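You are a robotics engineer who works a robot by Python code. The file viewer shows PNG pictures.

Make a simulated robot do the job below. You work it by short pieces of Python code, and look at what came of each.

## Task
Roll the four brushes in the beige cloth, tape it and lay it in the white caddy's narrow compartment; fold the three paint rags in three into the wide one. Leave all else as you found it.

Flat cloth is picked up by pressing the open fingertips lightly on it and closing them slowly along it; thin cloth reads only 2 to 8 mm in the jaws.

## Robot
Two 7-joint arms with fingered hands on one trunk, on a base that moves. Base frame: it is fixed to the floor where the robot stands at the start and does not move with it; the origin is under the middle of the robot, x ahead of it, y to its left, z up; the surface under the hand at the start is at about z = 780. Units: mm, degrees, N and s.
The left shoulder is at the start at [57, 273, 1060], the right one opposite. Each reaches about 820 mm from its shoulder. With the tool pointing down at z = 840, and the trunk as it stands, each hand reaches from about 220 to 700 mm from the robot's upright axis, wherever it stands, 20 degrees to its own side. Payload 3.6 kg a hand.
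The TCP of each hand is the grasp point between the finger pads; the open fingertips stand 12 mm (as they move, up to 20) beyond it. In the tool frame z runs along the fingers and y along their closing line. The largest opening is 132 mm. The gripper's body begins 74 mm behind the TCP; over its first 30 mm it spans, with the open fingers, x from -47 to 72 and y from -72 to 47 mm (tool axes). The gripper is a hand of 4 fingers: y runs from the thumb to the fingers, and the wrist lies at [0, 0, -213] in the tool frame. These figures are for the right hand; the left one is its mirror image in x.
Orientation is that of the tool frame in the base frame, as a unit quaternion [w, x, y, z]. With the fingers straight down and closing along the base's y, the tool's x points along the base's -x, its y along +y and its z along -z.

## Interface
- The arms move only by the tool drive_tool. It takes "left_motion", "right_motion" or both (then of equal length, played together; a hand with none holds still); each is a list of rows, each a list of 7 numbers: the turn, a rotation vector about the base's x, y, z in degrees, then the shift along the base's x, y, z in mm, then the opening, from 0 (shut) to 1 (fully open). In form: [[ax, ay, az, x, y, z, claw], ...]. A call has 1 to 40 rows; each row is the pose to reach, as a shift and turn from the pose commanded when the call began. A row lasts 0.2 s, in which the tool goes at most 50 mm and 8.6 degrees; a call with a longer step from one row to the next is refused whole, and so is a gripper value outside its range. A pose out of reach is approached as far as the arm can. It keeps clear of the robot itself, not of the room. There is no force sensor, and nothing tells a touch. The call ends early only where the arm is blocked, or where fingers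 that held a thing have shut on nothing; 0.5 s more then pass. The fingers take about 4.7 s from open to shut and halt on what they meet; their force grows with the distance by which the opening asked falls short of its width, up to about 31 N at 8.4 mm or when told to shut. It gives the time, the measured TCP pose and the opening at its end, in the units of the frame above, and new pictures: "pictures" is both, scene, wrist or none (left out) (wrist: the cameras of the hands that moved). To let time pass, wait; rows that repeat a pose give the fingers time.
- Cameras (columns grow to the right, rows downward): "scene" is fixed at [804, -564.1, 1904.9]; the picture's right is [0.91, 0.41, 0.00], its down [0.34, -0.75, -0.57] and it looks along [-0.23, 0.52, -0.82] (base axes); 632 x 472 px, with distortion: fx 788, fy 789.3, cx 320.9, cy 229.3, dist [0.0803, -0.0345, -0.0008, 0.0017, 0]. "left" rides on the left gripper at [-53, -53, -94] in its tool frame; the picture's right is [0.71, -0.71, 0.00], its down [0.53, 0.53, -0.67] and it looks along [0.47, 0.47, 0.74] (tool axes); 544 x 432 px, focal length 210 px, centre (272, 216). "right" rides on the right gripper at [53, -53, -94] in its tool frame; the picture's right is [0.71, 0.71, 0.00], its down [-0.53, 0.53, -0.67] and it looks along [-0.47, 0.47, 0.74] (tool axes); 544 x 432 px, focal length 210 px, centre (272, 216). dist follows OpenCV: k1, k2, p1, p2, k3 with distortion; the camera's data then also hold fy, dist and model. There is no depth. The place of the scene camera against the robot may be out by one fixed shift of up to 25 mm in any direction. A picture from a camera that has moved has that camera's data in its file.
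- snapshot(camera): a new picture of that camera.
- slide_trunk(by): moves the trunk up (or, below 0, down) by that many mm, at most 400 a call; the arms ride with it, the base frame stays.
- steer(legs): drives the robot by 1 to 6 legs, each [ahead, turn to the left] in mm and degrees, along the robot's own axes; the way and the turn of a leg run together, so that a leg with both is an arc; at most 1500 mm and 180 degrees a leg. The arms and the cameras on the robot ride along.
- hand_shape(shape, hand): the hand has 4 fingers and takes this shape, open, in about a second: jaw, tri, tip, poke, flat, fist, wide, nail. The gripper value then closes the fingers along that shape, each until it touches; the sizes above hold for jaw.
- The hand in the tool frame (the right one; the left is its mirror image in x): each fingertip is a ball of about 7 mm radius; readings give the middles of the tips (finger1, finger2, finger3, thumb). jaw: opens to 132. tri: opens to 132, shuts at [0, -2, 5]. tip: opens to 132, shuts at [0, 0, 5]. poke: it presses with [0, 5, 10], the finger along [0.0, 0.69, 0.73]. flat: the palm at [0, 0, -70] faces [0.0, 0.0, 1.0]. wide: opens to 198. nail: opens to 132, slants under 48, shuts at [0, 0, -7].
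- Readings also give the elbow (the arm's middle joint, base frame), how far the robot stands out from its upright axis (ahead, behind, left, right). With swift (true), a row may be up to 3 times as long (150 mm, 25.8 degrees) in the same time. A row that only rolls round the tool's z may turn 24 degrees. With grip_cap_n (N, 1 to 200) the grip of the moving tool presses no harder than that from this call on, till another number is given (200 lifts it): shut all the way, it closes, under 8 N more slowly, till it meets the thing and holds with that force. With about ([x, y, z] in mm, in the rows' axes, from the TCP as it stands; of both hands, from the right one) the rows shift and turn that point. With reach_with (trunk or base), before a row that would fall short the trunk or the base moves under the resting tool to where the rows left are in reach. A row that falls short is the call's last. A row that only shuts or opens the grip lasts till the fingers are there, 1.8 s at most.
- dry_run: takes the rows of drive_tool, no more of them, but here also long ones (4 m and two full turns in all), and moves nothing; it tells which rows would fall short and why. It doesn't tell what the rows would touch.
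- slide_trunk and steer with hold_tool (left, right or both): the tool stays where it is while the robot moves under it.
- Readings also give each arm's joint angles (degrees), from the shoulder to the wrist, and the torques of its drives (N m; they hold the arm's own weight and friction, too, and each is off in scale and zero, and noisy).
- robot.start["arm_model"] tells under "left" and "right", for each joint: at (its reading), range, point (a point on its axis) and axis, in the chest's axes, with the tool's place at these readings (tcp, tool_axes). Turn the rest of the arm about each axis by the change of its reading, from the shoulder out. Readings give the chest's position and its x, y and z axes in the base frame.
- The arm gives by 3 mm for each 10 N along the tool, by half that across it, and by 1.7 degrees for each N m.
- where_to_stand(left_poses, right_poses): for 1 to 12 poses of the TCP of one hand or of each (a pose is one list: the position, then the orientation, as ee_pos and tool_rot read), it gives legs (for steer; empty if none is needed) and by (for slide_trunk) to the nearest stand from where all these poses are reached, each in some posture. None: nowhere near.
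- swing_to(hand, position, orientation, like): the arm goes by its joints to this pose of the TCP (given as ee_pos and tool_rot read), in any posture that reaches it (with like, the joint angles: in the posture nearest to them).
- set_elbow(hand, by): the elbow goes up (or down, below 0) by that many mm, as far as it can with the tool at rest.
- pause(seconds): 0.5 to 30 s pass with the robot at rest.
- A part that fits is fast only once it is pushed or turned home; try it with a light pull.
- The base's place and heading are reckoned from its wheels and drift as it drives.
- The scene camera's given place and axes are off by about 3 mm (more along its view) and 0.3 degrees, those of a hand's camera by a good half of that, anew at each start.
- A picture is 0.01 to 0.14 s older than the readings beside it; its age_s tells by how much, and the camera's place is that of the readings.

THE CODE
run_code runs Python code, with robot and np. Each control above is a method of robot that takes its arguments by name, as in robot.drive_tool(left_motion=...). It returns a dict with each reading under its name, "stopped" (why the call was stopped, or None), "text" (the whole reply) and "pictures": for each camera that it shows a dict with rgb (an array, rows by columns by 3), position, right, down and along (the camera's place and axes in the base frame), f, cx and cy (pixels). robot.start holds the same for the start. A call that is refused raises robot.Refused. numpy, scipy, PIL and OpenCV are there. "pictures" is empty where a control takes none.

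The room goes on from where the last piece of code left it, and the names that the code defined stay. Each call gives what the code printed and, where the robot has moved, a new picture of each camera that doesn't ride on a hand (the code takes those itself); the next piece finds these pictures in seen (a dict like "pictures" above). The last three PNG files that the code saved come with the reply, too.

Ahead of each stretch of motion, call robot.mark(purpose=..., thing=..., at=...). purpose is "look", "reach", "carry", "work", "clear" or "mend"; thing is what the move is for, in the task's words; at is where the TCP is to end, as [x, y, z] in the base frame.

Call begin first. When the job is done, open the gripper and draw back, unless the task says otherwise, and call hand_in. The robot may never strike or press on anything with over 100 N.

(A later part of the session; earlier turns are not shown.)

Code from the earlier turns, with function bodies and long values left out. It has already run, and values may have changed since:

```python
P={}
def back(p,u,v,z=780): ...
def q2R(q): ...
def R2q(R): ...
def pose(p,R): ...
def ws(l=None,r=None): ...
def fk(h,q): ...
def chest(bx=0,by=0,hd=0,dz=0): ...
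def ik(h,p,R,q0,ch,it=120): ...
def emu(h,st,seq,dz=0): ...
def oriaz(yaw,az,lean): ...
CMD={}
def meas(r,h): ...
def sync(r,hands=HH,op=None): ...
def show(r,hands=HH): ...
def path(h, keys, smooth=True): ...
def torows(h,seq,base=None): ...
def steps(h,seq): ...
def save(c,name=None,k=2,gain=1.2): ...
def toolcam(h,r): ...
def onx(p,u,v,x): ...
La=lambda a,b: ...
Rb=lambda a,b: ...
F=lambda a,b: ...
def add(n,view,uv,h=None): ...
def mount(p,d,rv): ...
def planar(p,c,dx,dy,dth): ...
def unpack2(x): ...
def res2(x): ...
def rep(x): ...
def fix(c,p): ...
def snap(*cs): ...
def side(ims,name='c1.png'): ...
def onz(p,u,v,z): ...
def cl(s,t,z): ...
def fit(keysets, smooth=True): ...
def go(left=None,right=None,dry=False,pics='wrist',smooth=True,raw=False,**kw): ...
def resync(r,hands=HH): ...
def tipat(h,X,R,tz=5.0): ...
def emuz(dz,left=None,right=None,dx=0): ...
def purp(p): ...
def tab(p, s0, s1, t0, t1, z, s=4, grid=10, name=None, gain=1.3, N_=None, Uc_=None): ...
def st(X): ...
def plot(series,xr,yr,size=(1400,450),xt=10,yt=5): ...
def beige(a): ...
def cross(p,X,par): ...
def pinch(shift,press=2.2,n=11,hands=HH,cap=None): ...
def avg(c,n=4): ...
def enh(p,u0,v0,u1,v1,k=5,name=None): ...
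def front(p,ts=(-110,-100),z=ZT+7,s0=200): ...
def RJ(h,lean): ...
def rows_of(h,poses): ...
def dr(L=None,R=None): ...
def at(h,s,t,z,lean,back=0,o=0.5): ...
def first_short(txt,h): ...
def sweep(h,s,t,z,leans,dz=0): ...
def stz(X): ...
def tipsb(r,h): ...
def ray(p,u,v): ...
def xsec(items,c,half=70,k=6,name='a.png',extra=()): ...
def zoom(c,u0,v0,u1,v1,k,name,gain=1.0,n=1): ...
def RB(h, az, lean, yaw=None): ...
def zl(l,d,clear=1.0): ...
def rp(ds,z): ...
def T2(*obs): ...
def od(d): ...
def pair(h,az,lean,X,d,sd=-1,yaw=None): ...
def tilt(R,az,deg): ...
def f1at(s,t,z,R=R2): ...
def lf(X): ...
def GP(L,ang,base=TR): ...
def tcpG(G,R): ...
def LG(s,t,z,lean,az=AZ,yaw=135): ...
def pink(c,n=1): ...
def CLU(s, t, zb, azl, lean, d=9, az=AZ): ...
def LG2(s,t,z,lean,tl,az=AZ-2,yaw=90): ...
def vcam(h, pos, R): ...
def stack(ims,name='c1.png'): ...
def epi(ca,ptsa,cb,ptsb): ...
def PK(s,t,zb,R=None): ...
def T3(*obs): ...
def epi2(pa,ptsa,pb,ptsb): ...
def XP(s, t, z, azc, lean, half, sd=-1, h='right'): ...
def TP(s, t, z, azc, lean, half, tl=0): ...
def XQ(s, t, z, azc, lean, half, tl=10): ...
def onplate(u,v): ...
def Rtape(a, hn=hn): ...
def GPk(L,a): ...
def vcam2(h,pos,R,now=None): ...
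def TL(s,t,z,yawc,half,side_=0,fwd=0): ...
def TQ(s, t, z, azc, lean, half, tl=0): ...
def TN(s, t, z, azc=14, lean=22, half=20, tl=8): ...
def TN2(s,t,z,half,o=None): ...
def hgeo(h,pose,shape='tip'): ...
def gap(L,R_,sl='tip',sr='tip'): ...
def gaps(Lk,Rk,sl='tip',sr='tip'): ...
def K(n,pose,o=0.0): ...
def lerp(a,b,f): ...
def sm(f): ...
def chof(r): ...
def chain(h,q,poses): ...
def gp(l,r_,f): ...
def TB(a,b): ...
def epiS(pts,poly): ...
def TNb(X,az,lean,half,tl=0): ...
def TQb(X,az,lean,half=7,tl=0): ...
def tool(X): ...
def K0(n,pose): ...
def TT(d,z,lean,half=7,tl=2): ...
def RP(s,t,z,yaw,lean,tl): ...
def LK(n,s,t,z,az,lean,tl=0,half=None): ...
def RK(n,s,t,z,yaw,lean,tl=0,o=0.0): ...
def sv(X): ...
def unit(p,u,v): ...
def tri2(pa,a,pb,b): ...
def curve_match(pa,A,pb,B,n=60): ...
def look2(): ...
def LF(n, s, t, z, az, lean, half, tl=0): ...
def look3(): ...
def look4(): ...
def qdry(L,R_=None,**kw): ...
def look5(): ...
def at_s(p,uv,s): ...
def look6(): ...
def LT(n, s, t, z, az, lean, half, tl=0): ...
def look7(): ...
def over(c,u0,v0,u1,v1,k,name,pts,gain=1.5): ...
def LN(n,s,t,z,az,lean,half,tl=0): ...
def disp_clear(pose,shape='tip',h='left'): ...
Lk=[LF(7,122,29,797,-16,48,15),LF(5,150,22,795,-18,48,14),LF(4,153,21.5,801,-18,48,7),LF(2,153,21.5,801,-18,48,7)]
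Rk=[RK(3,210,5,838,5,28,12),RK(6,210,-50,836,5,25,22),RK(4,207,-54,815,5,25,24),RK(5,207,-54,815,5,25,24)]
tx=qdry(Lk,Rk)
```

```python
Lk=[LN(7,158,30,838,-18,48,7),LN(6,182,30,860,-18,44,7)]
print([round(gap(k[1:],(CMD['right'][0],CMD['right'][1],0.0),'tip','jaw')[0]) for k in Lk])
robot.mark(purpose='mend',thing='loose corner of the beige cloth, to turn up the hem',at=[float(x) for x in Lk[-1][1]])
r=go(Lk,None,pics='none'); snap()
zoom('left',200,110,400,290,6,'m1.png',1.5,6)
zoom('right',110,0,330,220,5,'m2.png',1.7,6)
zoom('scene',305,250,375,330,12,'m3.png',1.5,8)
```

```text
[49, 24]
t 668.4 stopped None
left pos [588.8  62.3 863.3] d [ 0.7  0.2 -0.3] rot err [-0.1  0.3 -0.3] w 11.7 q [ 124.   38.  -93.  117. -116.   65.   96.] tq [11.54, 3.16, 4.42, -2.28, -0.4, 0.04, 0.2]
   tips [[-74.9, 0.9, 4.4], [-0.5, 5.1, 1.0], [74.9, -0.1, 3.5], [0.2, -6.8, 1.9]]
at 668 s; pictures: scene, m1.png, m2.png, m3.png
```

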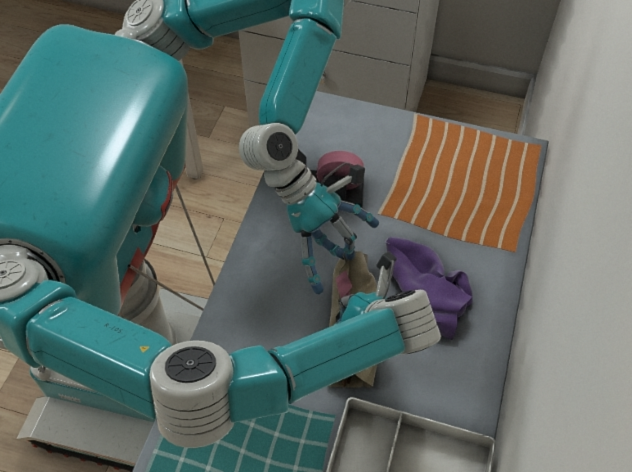

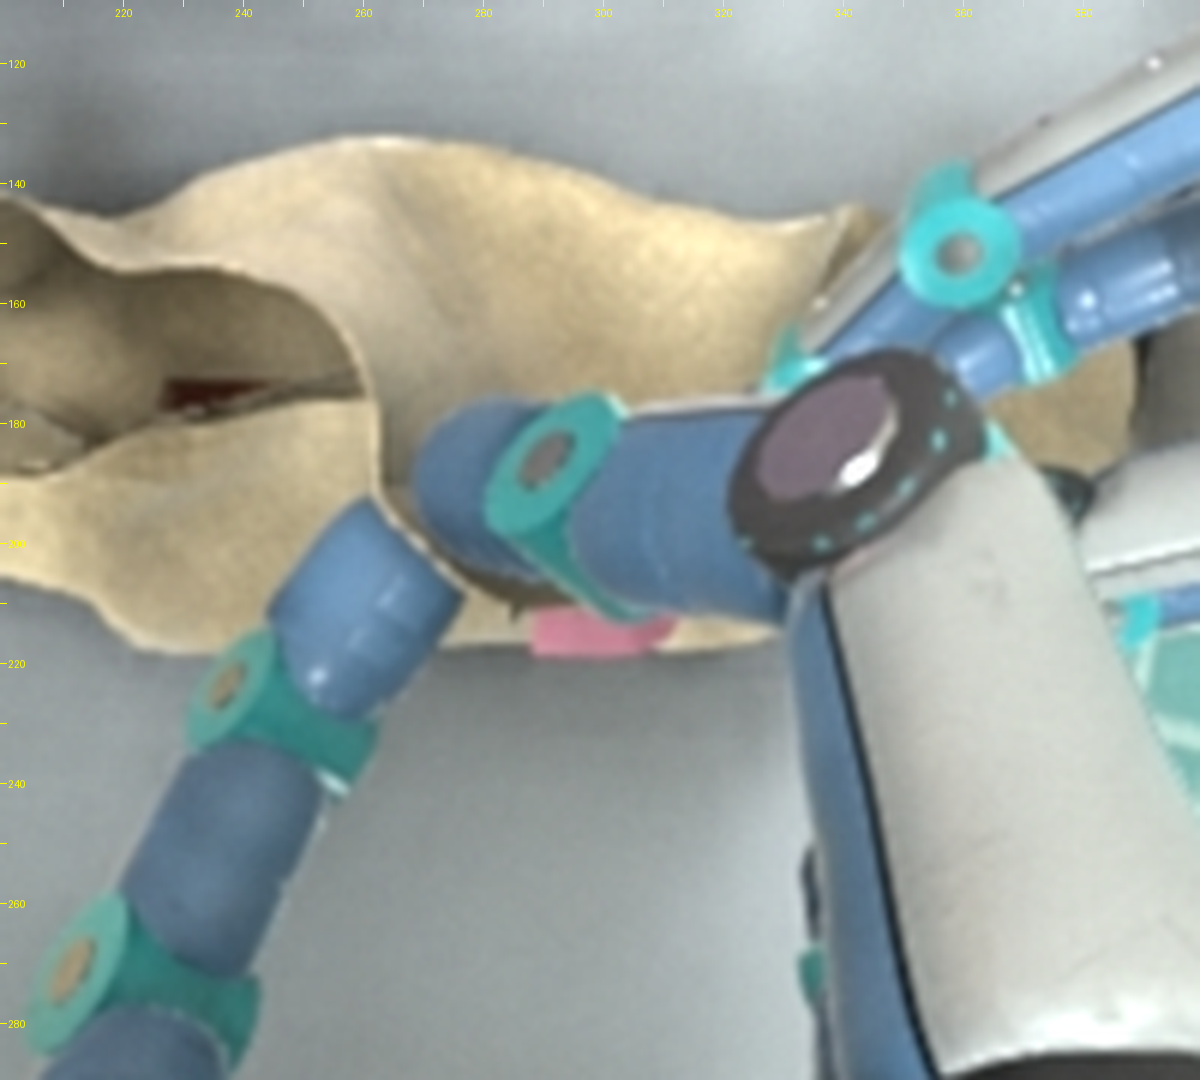

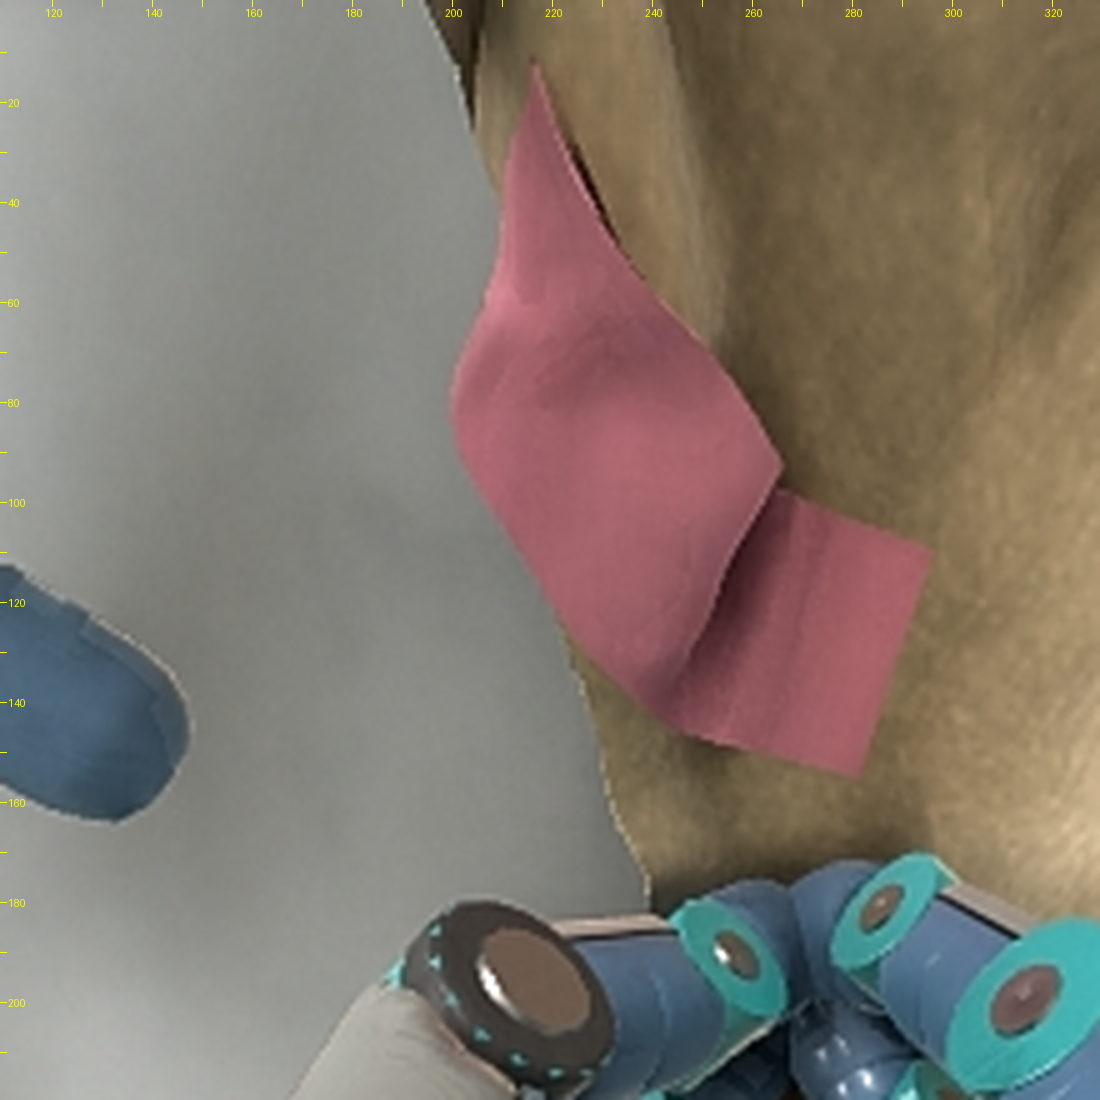

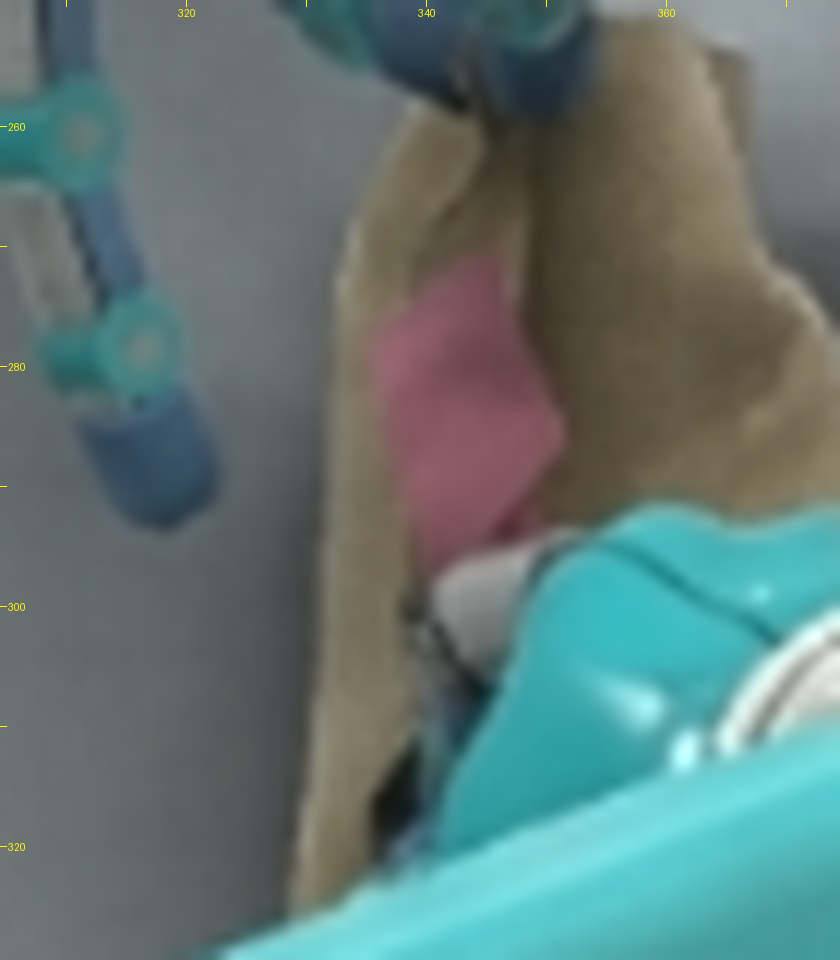

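```python
import inspect
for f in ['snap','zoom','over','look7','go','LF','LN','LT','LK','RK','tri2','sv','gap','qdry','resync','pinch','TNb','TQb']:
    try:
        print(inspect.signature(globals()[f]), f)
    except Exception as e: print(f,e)
snap()
print(P.keys())
print(CMD)
from PIL import Image
for c in ['left','right','scene']:
    im=Image.fromarray(P[c]['rgb']); im=im.resize((im.width*2,im.height*2),Image.LANCZOS); im.save(f'n_{c}.png')
```

```text
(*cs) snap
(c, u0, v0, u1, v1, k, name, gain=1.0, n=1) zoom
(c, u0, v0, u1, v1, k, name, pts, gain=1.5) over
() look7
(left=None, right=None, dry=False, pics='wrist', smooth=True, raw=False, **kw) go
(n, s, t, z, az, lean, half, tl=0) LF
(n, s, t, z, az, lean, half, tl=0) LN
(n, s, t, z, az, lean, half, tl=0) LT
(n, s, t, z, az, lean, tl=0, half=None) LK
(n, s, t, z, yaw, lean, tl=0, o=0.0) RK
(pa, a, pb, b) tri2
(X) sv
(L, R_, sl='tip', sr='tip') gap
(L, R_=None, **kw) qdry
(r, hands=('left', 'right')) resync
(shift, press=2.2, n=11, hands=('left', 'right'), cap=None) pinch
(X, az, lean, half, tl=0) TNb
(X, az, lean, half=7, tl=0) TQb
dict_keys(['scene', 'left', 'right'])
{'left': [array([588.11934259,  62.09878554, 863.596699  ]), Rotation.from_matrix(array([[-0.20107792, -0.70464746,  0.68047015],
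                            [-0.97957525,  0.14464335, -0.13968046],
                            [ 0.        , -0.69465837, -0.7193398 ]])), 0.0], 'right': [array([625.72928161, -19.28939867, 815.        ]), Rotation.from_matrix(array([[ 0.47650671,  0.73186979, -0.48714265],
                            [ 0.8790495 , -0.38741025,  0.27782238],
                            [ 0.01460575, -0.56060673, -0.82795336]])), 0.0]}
at 668 s; pictures: n_left.png, n_right.png, n_scene.png
```

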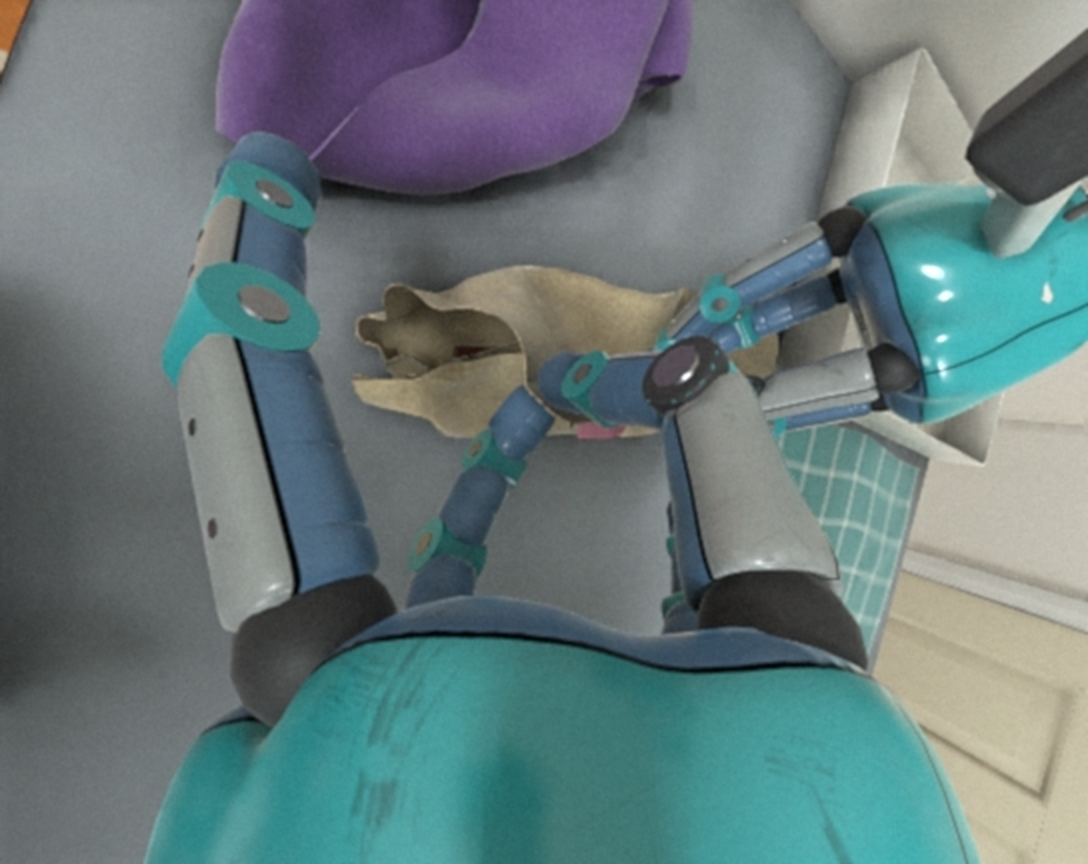

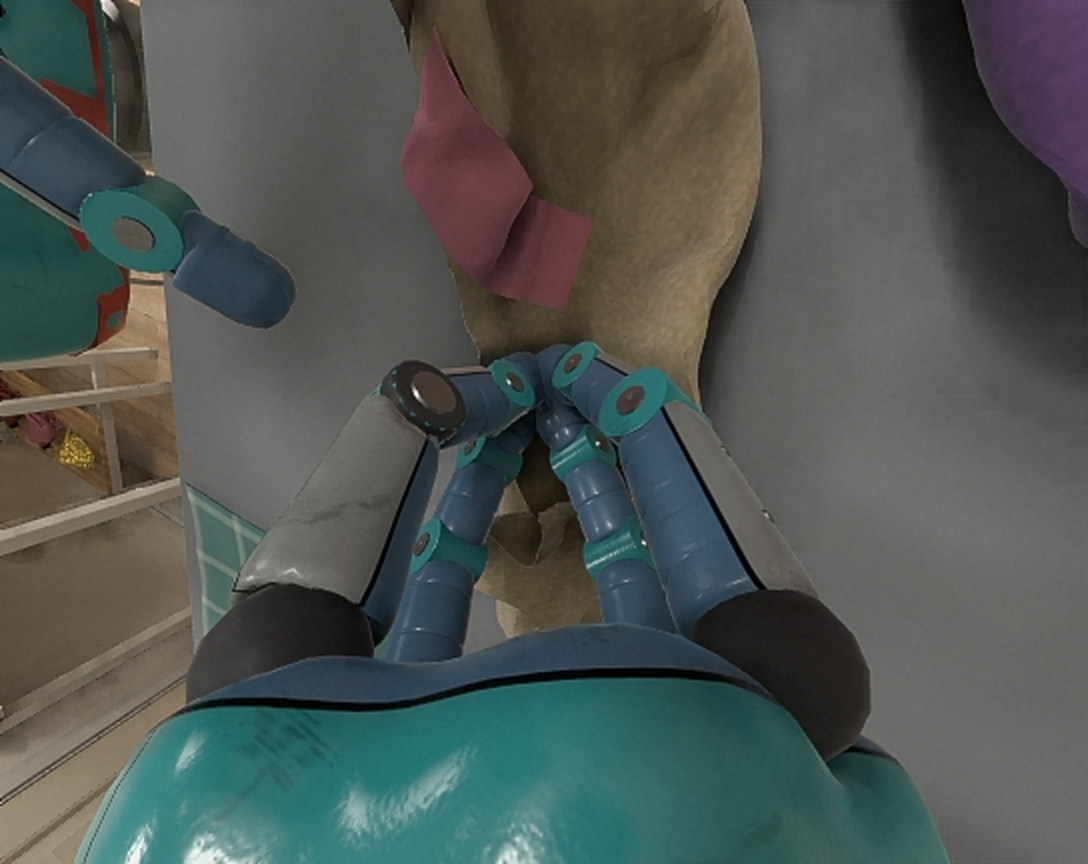

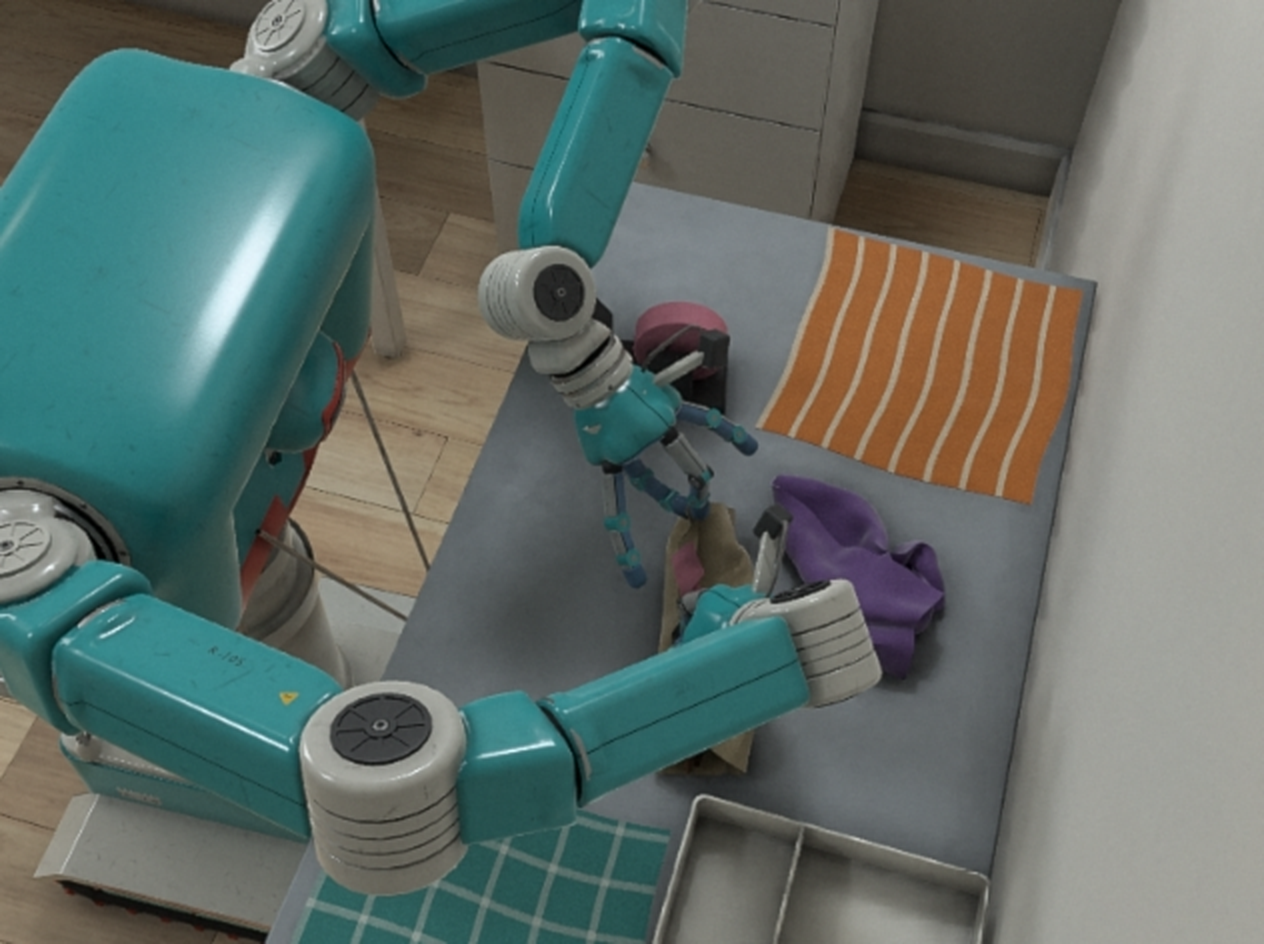

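```python
zoom('right',180,0,340,180,6,'z_r.png',1.6,4)
zoom('left',230,150,360,240,8,'z_l.png',1.4,4)
zoom('scene',315,240,395,320,10,'z_s.png',1.6,4)
```

```text
at 668 s; pictures: z_r.png, z_l.png, z_s.png
```

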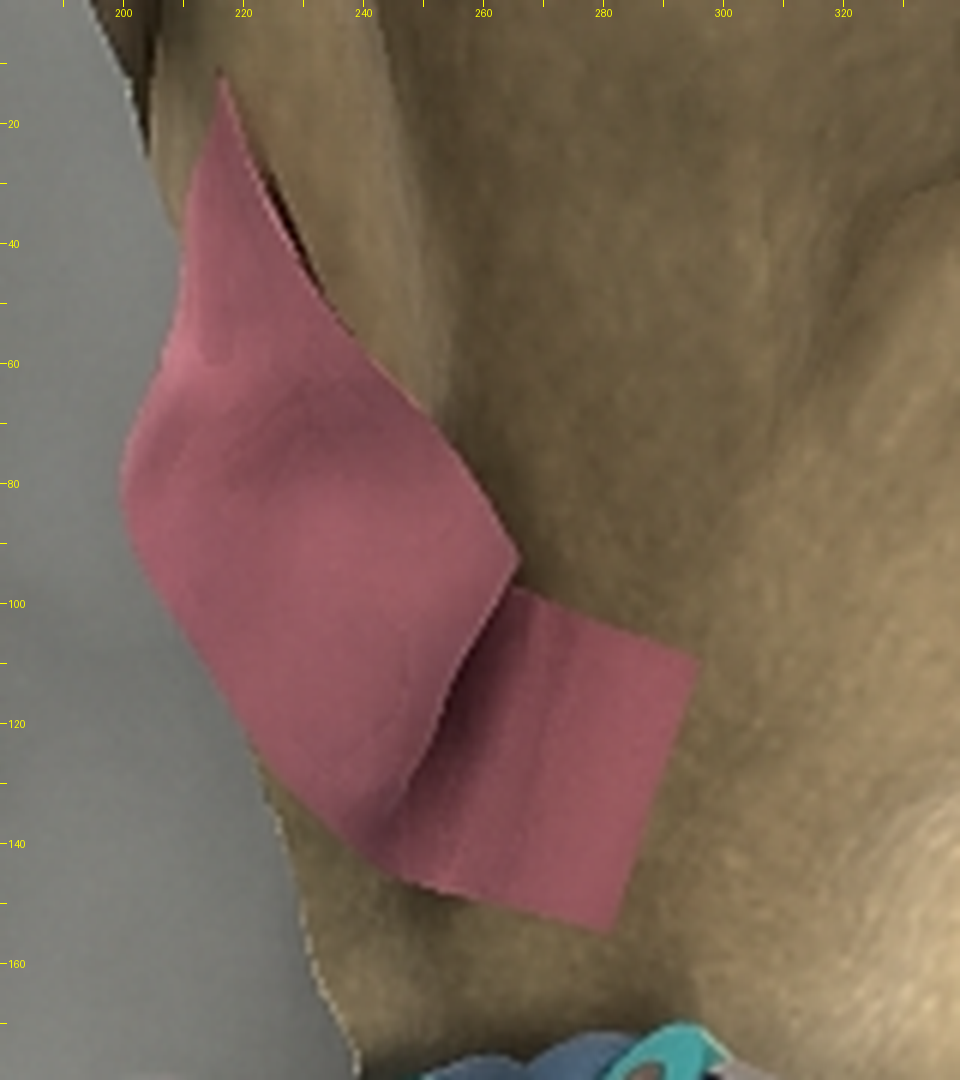

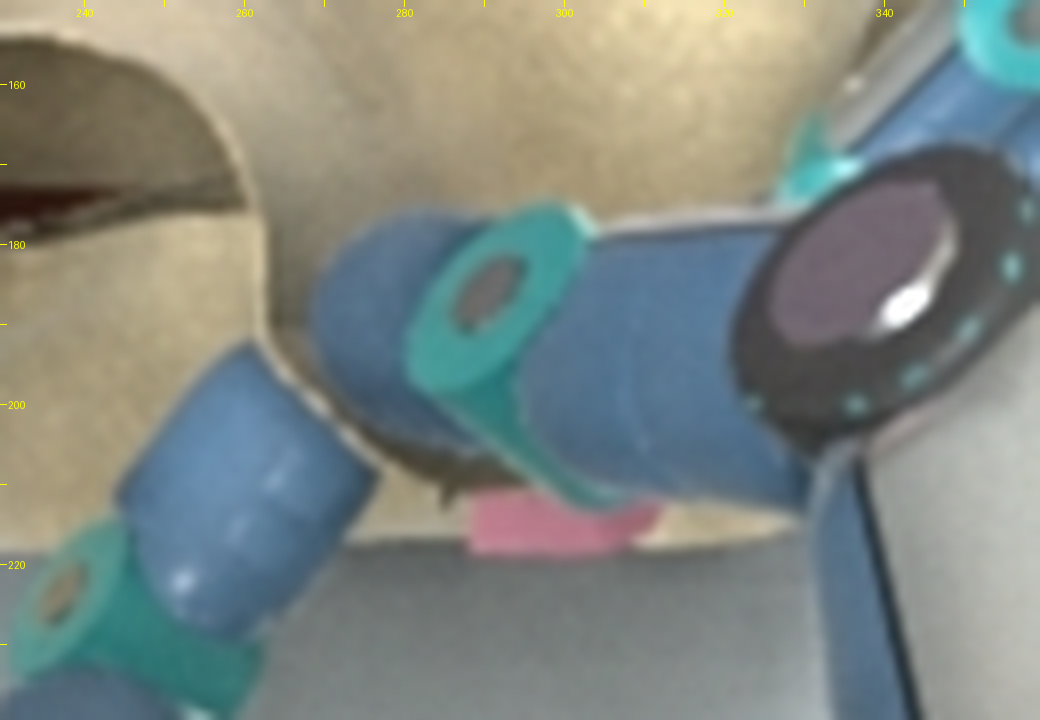

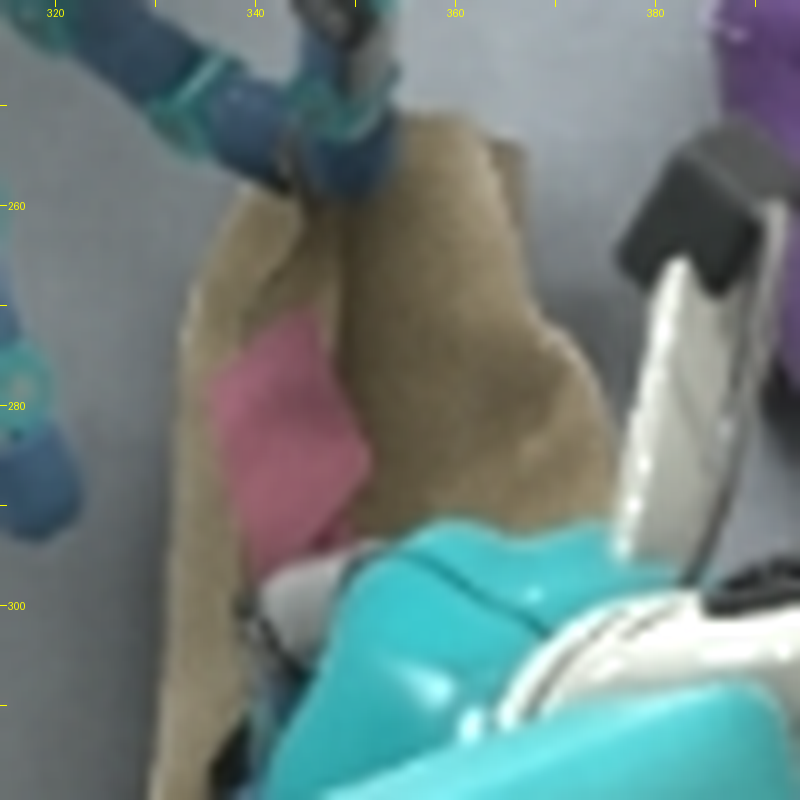

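```python
pr,pl,ps=P['right'],P['left'],P['scene']
def T(pa,a,pb,b):
    X,e,k=tri2(pa,a,pb,b); return np.round(sv(X),1),round(e,1)
print('tip',T(pr,(216.5,12),ps,(345.5,270)))
print('zstep',T(pr,(266,93),ps,(351.5,285)))
print('corner L-scene',T(pl,(288,218.5),ps,(335.3,277.5)))
for uv in [(210,40),(208,52),(205,62),(200,78)]:
    print(uv,T(pr,uv,pl,(288,218.5)),T(pr,uv,ps,(335.3,277.5)))
print('outer',T(pr,(200,80),pl,(306,218)), T(pr,(212,108),pl,(310,215)))
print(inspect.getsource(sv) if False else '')
print(sv(pr['position']),sv(pl['position']))
```

```text
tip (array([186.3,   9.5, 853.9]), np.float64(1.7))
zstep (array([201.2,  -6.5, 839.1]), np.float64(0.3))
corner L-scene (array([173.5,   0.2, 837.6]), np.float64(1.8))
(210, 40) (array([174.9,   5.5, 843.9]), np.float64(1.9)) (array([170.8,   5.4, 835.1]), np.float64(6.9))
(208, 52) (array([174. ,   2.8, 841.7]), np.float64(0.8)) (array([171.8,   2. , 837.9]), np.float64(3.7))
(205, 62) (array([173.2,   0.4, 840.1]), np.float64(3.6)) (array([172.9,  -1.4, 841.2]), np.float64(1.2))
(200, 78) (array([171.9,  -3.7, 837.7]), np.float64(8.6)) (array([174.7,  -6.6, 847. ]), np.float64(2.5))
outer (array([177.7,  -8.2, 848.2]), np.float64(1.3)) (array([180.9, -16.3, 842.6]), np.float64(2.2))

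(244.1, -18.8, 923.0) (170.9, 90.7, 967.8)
at 668 s; pictures: none, as the robot has not moved
```

```python
def kp(k): return (k[1],k[2],k[3])
Rp=kp(RK(1,207,-54,815,5,25,24))
print('now',gap(kp(LN(1,182,30,860,-18,44,7)),Rp,'tip','jaw'))
for a in [(200,32,866,-18,40),(200,32,866,-30,40),(220,32,860,-18,40),(220,32,860,-35,40),(238,28,845,-18,40),(238,28,845,-35,35),(238,28,845,-50,35)]:
    k=LN(1,*a,7)
    print(a,[np.round(gap(kp(k),kp(RK(1,207,-54,815,y,l,tl)),'tip','jaw')[0]) for y,l,tl in [(5,25,24),(5,29,32),(-15,29,32),(20,29,32)]])
for uv in [(260,176),(230,179),(215,184),(200,190)]:
    print(uv,np.round(sv(back(pl,*uv,803))))
for uv in [(222,217),(240,217),(280,217),(320,217)]:
    print(uv,np.round(sv(back(pl,*uv,795))))
```

```text
now (23.6, array([155., -45., 862.]), array([198., -49., 866.]))
(200, 32, 866, -18, 40) [np.float64(6.0), np.float64(11.0), np.float64(10.0), np.float64(13.0)]
(200, 32, 866, -30, 40) [np.float64(22.0), np.float64(28.0), np.float64(27.0), np.float64(29.0)]
(220, 32, 860, -18, 40) [np.float64(-12.0), np.float64(-5.0), np.float64(-7.0), np.float64(-4.0)]
(220, 32, 860, -35, 40) [np.float64(11.0), np.float64(17.0), np.float64(16.0), np.float64(18.0)]
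(238, 28, 845, -18, 40) [np.float64(-17.0), np.float64(-11.0), np.float64(-13.0), np.float64(-9.0)]
(238, 28, 845, -35, 35) [np.float64(-4.0), np.float64(0.0), np.float64(-1.0), np.float64(2.0)]
(238, 28, 845, -50, 35) [np.float64(14.0), np.float64(21.0), np.float64(20.0), np.float64(17.0)]
(260, 176) [204.  16. 803.]
(230, 179) [193.  41. 803.]
(215, 184) [185.  51. 803.]
(200, 190) [178.  60. 803.]
(222, 217) [161.  36. 795.]
(240, 217) [165.  20. 795.]
(280, 217) [175. -20. 795.]
(320, 217) [187. -70. 795.]
at 668 s; pictures: none, as the robot has not moved
```

```python
L=[LN(4,202,31,865,-33,42,7),LN(4,222,28,858,-47,40,7)]
print([np.round(gap(kp(k),Rp,'tip','jaw')[0]) for k in L], [disp_clear(kp(k)) for k in L])
d=qdry(L,None); print(d[:80])
if d.startswith('every'):
    robot.mark(purpose='mend',thing='tape on the beige cloth',at=[float(x) for x in L[-1][1]])
    r=go(L,None,pics='none')
    snap()
    zoom('right',150,0,400,220,4,'z_r.png',1.6,2)
    zoom('left',150,80,400,280,4,'z_l.png',1.4,2)
    zoom('scene',315,230,405,320,10,'z_s.png',1.6,4)
```

```text
[np.float64(24.0), np.float64(22.0)] [(np.float64(51.8), np.float64(69.6)), (np.float64(50.7), np.float64(62.8))]
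every row is in reach
left fingertips at the last pose, as now bent (base frame)
t 670.5 stopped None
left pos [629.9  66.6 861.7] d [ 0.8  0.6 -0.1] rot err [ 0.   0.1 -0. ] w 11.3 q [118.  45. -94. 106. -97.  42.  45.] tq [13.8, 3.13, 5.11, -1.77, -0.19, -0.28, 0.19]
   tips [[-74.9, 0.9, 4.4], [-0.5, 5.1, 1.0], [74.9, -0.1, 3.5], [0.2, -6.8, 1.9]]
at 670 s; pictures: scene, z_r.png, z_l.png, z_s.png
```

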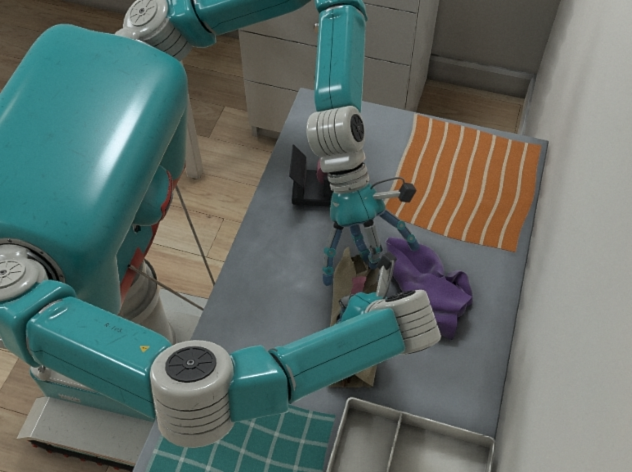

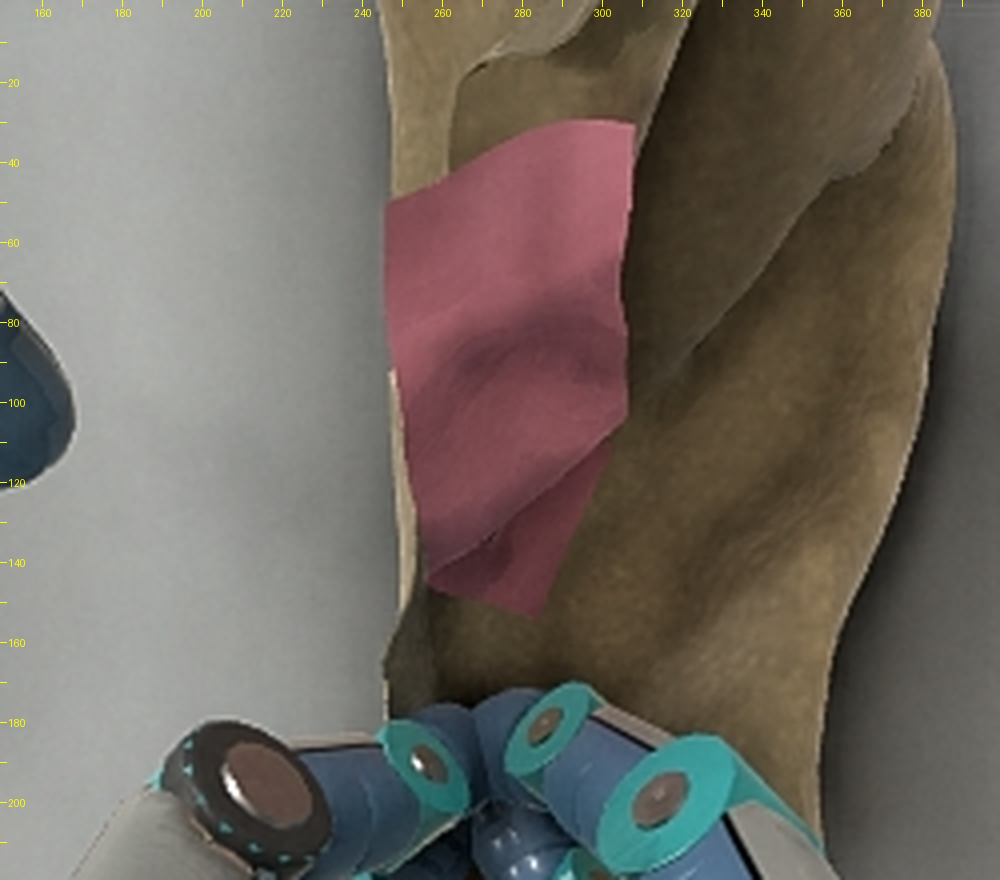

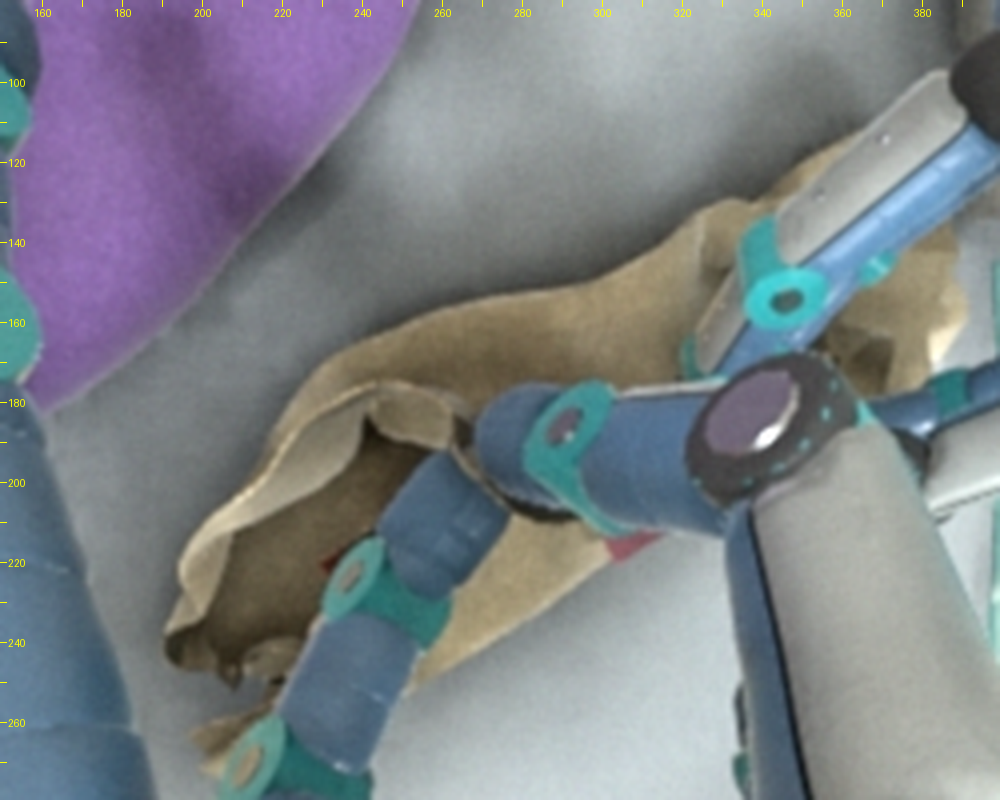

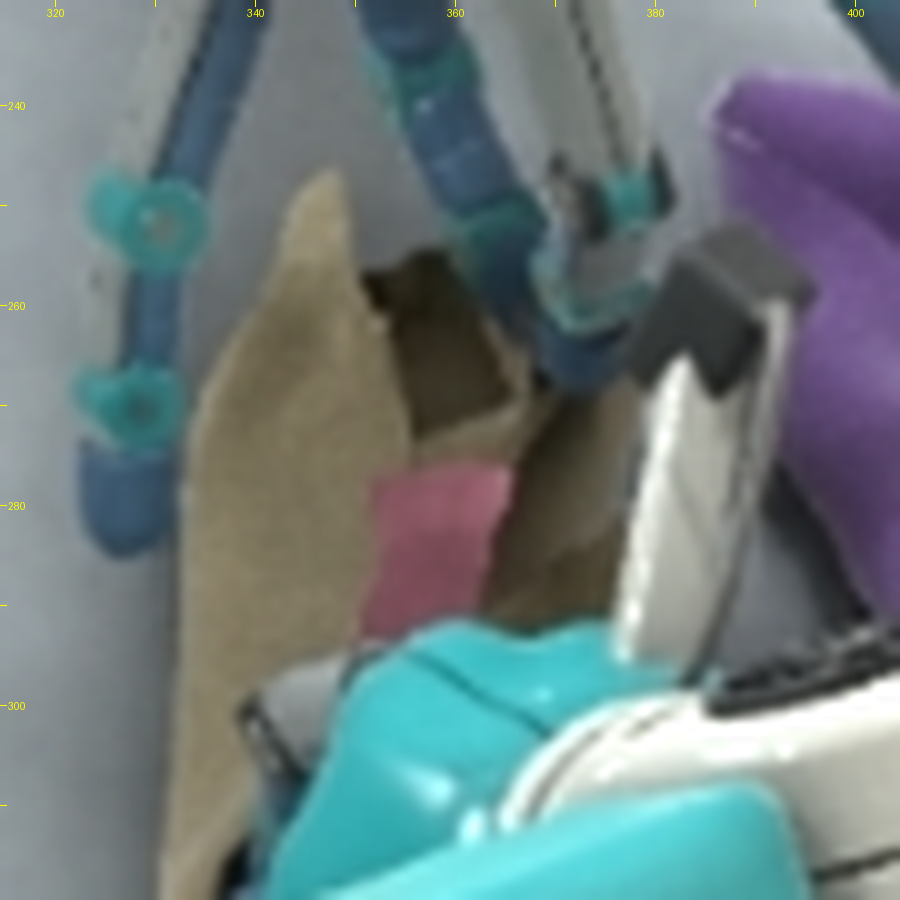

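```python
pr0,pl0,ps0=pr,pl,ps
snap(); pr,pl,ps=P['right'],P['left'],P['scene']
print('A',T(pr,(308,30.5),ps,(365.5,276)))
print('B',T(pr,(246,50),ps,(351.8,277.5)),T(pr,(246,50),pl,(302.5,220)),T(ps,(351.8,277.5),pl,(302.5,220)))
print('hemkink',T(pr,(266,18),ps,(356,273.5)), T(pr,(290,9),ps,(365.5,270)))
print('Z',T(pr,(306,104),ps,(362.5,291)))
zoom('right',220,0,340,170,6,'z_r.png',1.6,6)
zoom('left',270,180,350,240,12,'z_l.png',1.4,6)
```

```text
A (array([219.2,   6.6, 856.6]), np.float64(2.0))
B (array([198.8,   0.9, 852.2]), np.float64(3.1)) (array([198.4,   3.2, 849.8]), np.float64(4.2)) (array([199.1,   2.4, 846.8]), np.float64(0.6))
hemkink (array([203.3,   9.8, 852. ]), np.float64(2.6)) (array([219.1,   5.2, 872.9]), np.float64(2.0))
Z (array([218.1,  -7.2, 833.2]), np.float64(3.8))
at 670 s; pictures: z_r.png, z_l.png
```

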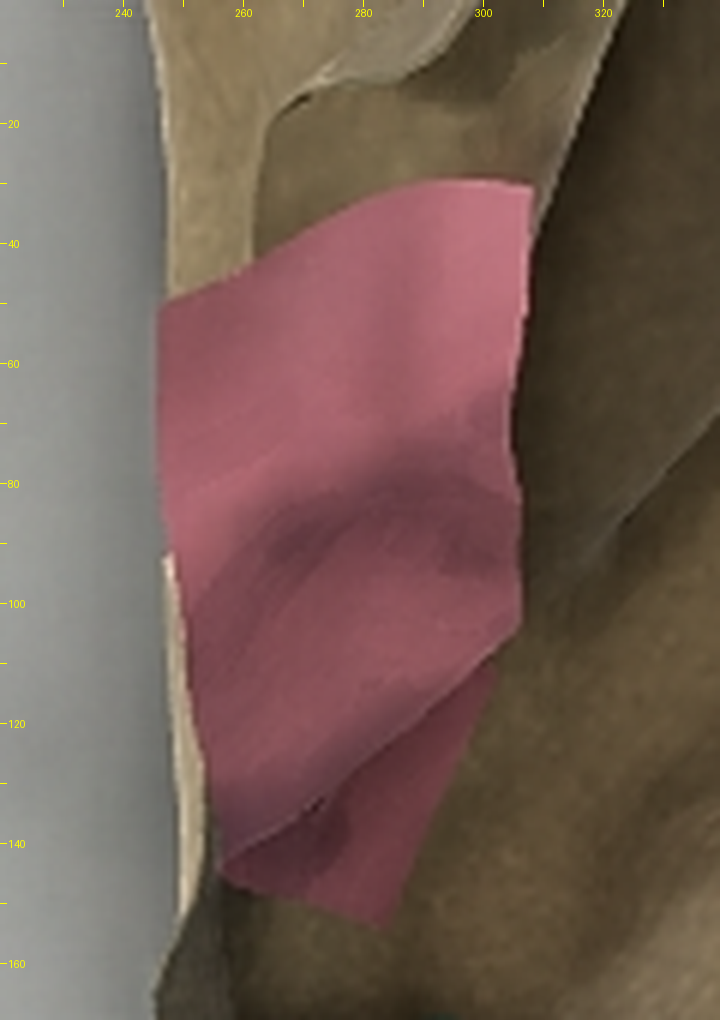

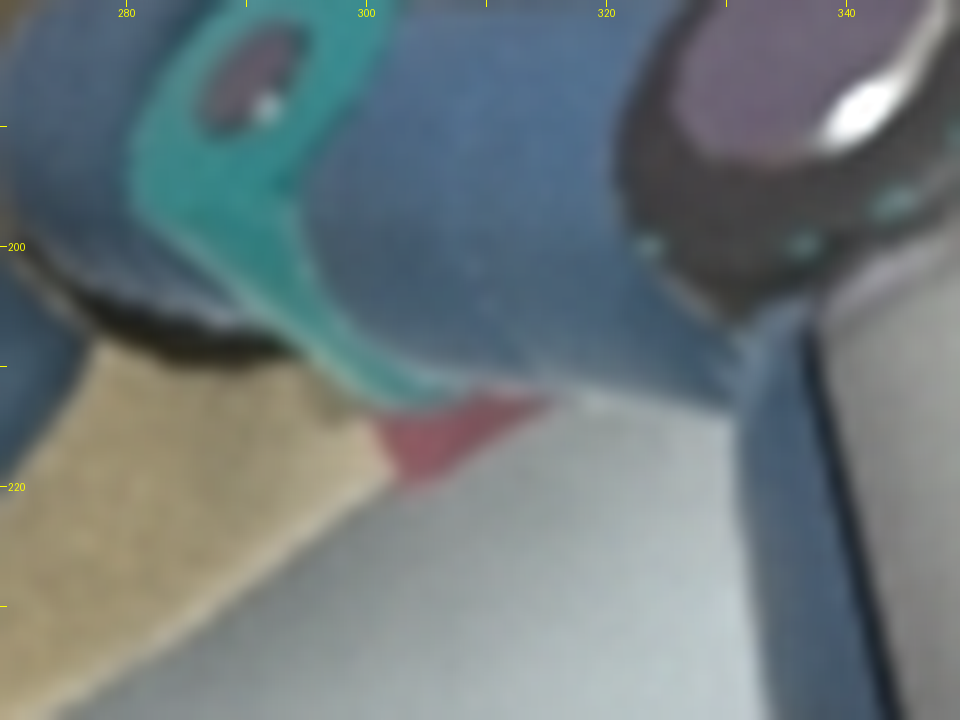

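```python
for az in [0,-15,-30,-45,-60]:
    for lean in [50,62]:
        k=LN(1,200,1,849,az,lean,14)
        print(az,lean,[np.round(gap(kp(k),kp(RK(1,*a)),'tip','jaw')[0]) for a in [(207,-54,815,5,25,24),(207,-54,815,5,32,35),(207,-54,815,5,40,30),(222,-54,812,5,32,30),(238,-30,800,5,32,20)]],np.round(disp_clear(kp(k))))
for a in [(207,-54,815,5,32,35),(207,-54,815,5,40,30),(222,-54,812,5,32,30)]:
    print(a,qdry(None,[RK(6,*a)])[:100])
```

```text
0 50 [np.float64(-3.0), np.float64(8.0), np.float64(10.0), np.float64(18.0), np.float64(14.0)] [53. 46.]
0 62 [np.float64(-3.0), np.float64(8.0), np.float64(10.0), np.float64(19.0), np.float64(17.0)] [52. 37.]
-15 50 [np.float64(19.0), np.float64(27.0), np.float64(31.0), np.float64(34.0), np.float64(14.0)] [60. 46.]
-15 62 [np.float64(20.0), np.float64(28.0), np.float64(31.0), np.float64(35.0), np.float64(16.0)] [57. 37.]
-30 50 [np.float64(26.0), np.float64(34.0), np.float64(31.0), np.float64(32.0), np.float64(13.0)] [61. 46.]
-30 62 [np.float64(28.0), np.float64(36.0), np.float64(32.0), np.float64(34.0), np.float64(16.0)] [43. 37.]
-45 50 [np.float64(25.0), np.float64(33.0), np.float64(29.0), np.float64(31.0), np.float64(13.0)] [48. 46.]
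-45 62 [np.float64(27.0), np.float64(35.0), np.float64(31.0), np.float64(33.0), np.float64(16.0)] [20. 37.]
-60 50 [np.float64(24.0), np.float64(31.0), np.float64(28.0), np.float64(30.0), np.float64(14.0)] [36. 46.]
-60 62 [np.float64(26.0), np.float64(34.0), np.float64(30.0), np.float64(33.0), np.float64(16.0)] [ 6. 37.]
(207, -54, 815, 5, 32, 35) every row is in reach
right fingertips at the last pose, as now bent (base frame): [[624.0, -11.0, 8
(207, -54, 815, 5, 40, 30) every row is in reach
right fingertips at the last pose, as now bent (base frame): [[623.0, -12.0, 8
(222, -54, 812, 5, 32, 30) every row is in reach
right fingertips at the last pose, as now bent (base frame): [[639.0, -10.0, 8
at 670 s; pictures: scene
```

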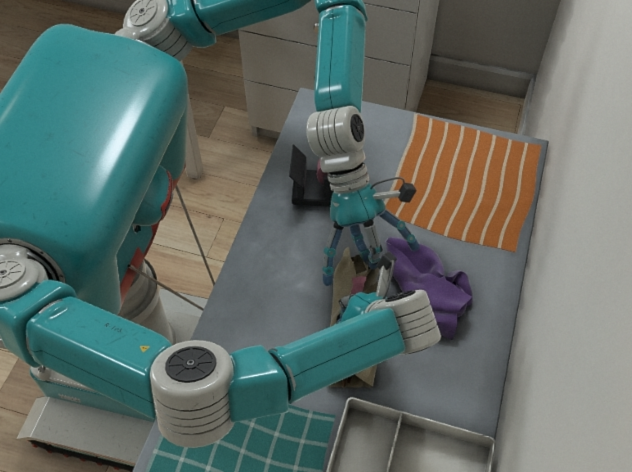

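```python
L=[LN(2,225,29,857,-47,40,7),LN(5,225,29,857,-47,40,17),LN(4,200,42,872,-38,46,17)]
d=qdry(L,None); print(d[:40])
if d.startswith('every'):
    robot.mark(purpose='mend',thing='tape on the beige cloth',at=[float(x) for x in L[-1][1]])
    r=go(L,None,pics='none')
    snap()
    zoom('right',150,0,400,220,4,'z_r.png',1.6,2)
    zoom('left',150,80,400,280,4,'z_l.png',1.4,2)
    zoom('scene',315,230,405,320,10,'z_s.png',1.6,4)
```

```text
every row is in reach
left fingertips at
t 673.5 stopped None
left pos [605.8  77.7 875. ] d [ 0.8  0.5 -0.5] rot err [-0.1 -0.  -0.2] w 20.3 q [ 120.   49.  -94.  118. -116.   46.   71.] tq [12.03, 3.67, 4.99, -2.17, -0.17, -0.14, 0.08]
   tips [[-95.4, 0.4, -10.3], [0.4, 16.6, 3.8], [95.7, -0.3, -8.5], [-0.5, -16.8, 5.3]]
at 674 s; pictures: scene, z_r.png, z_l.png, z_s.png
```

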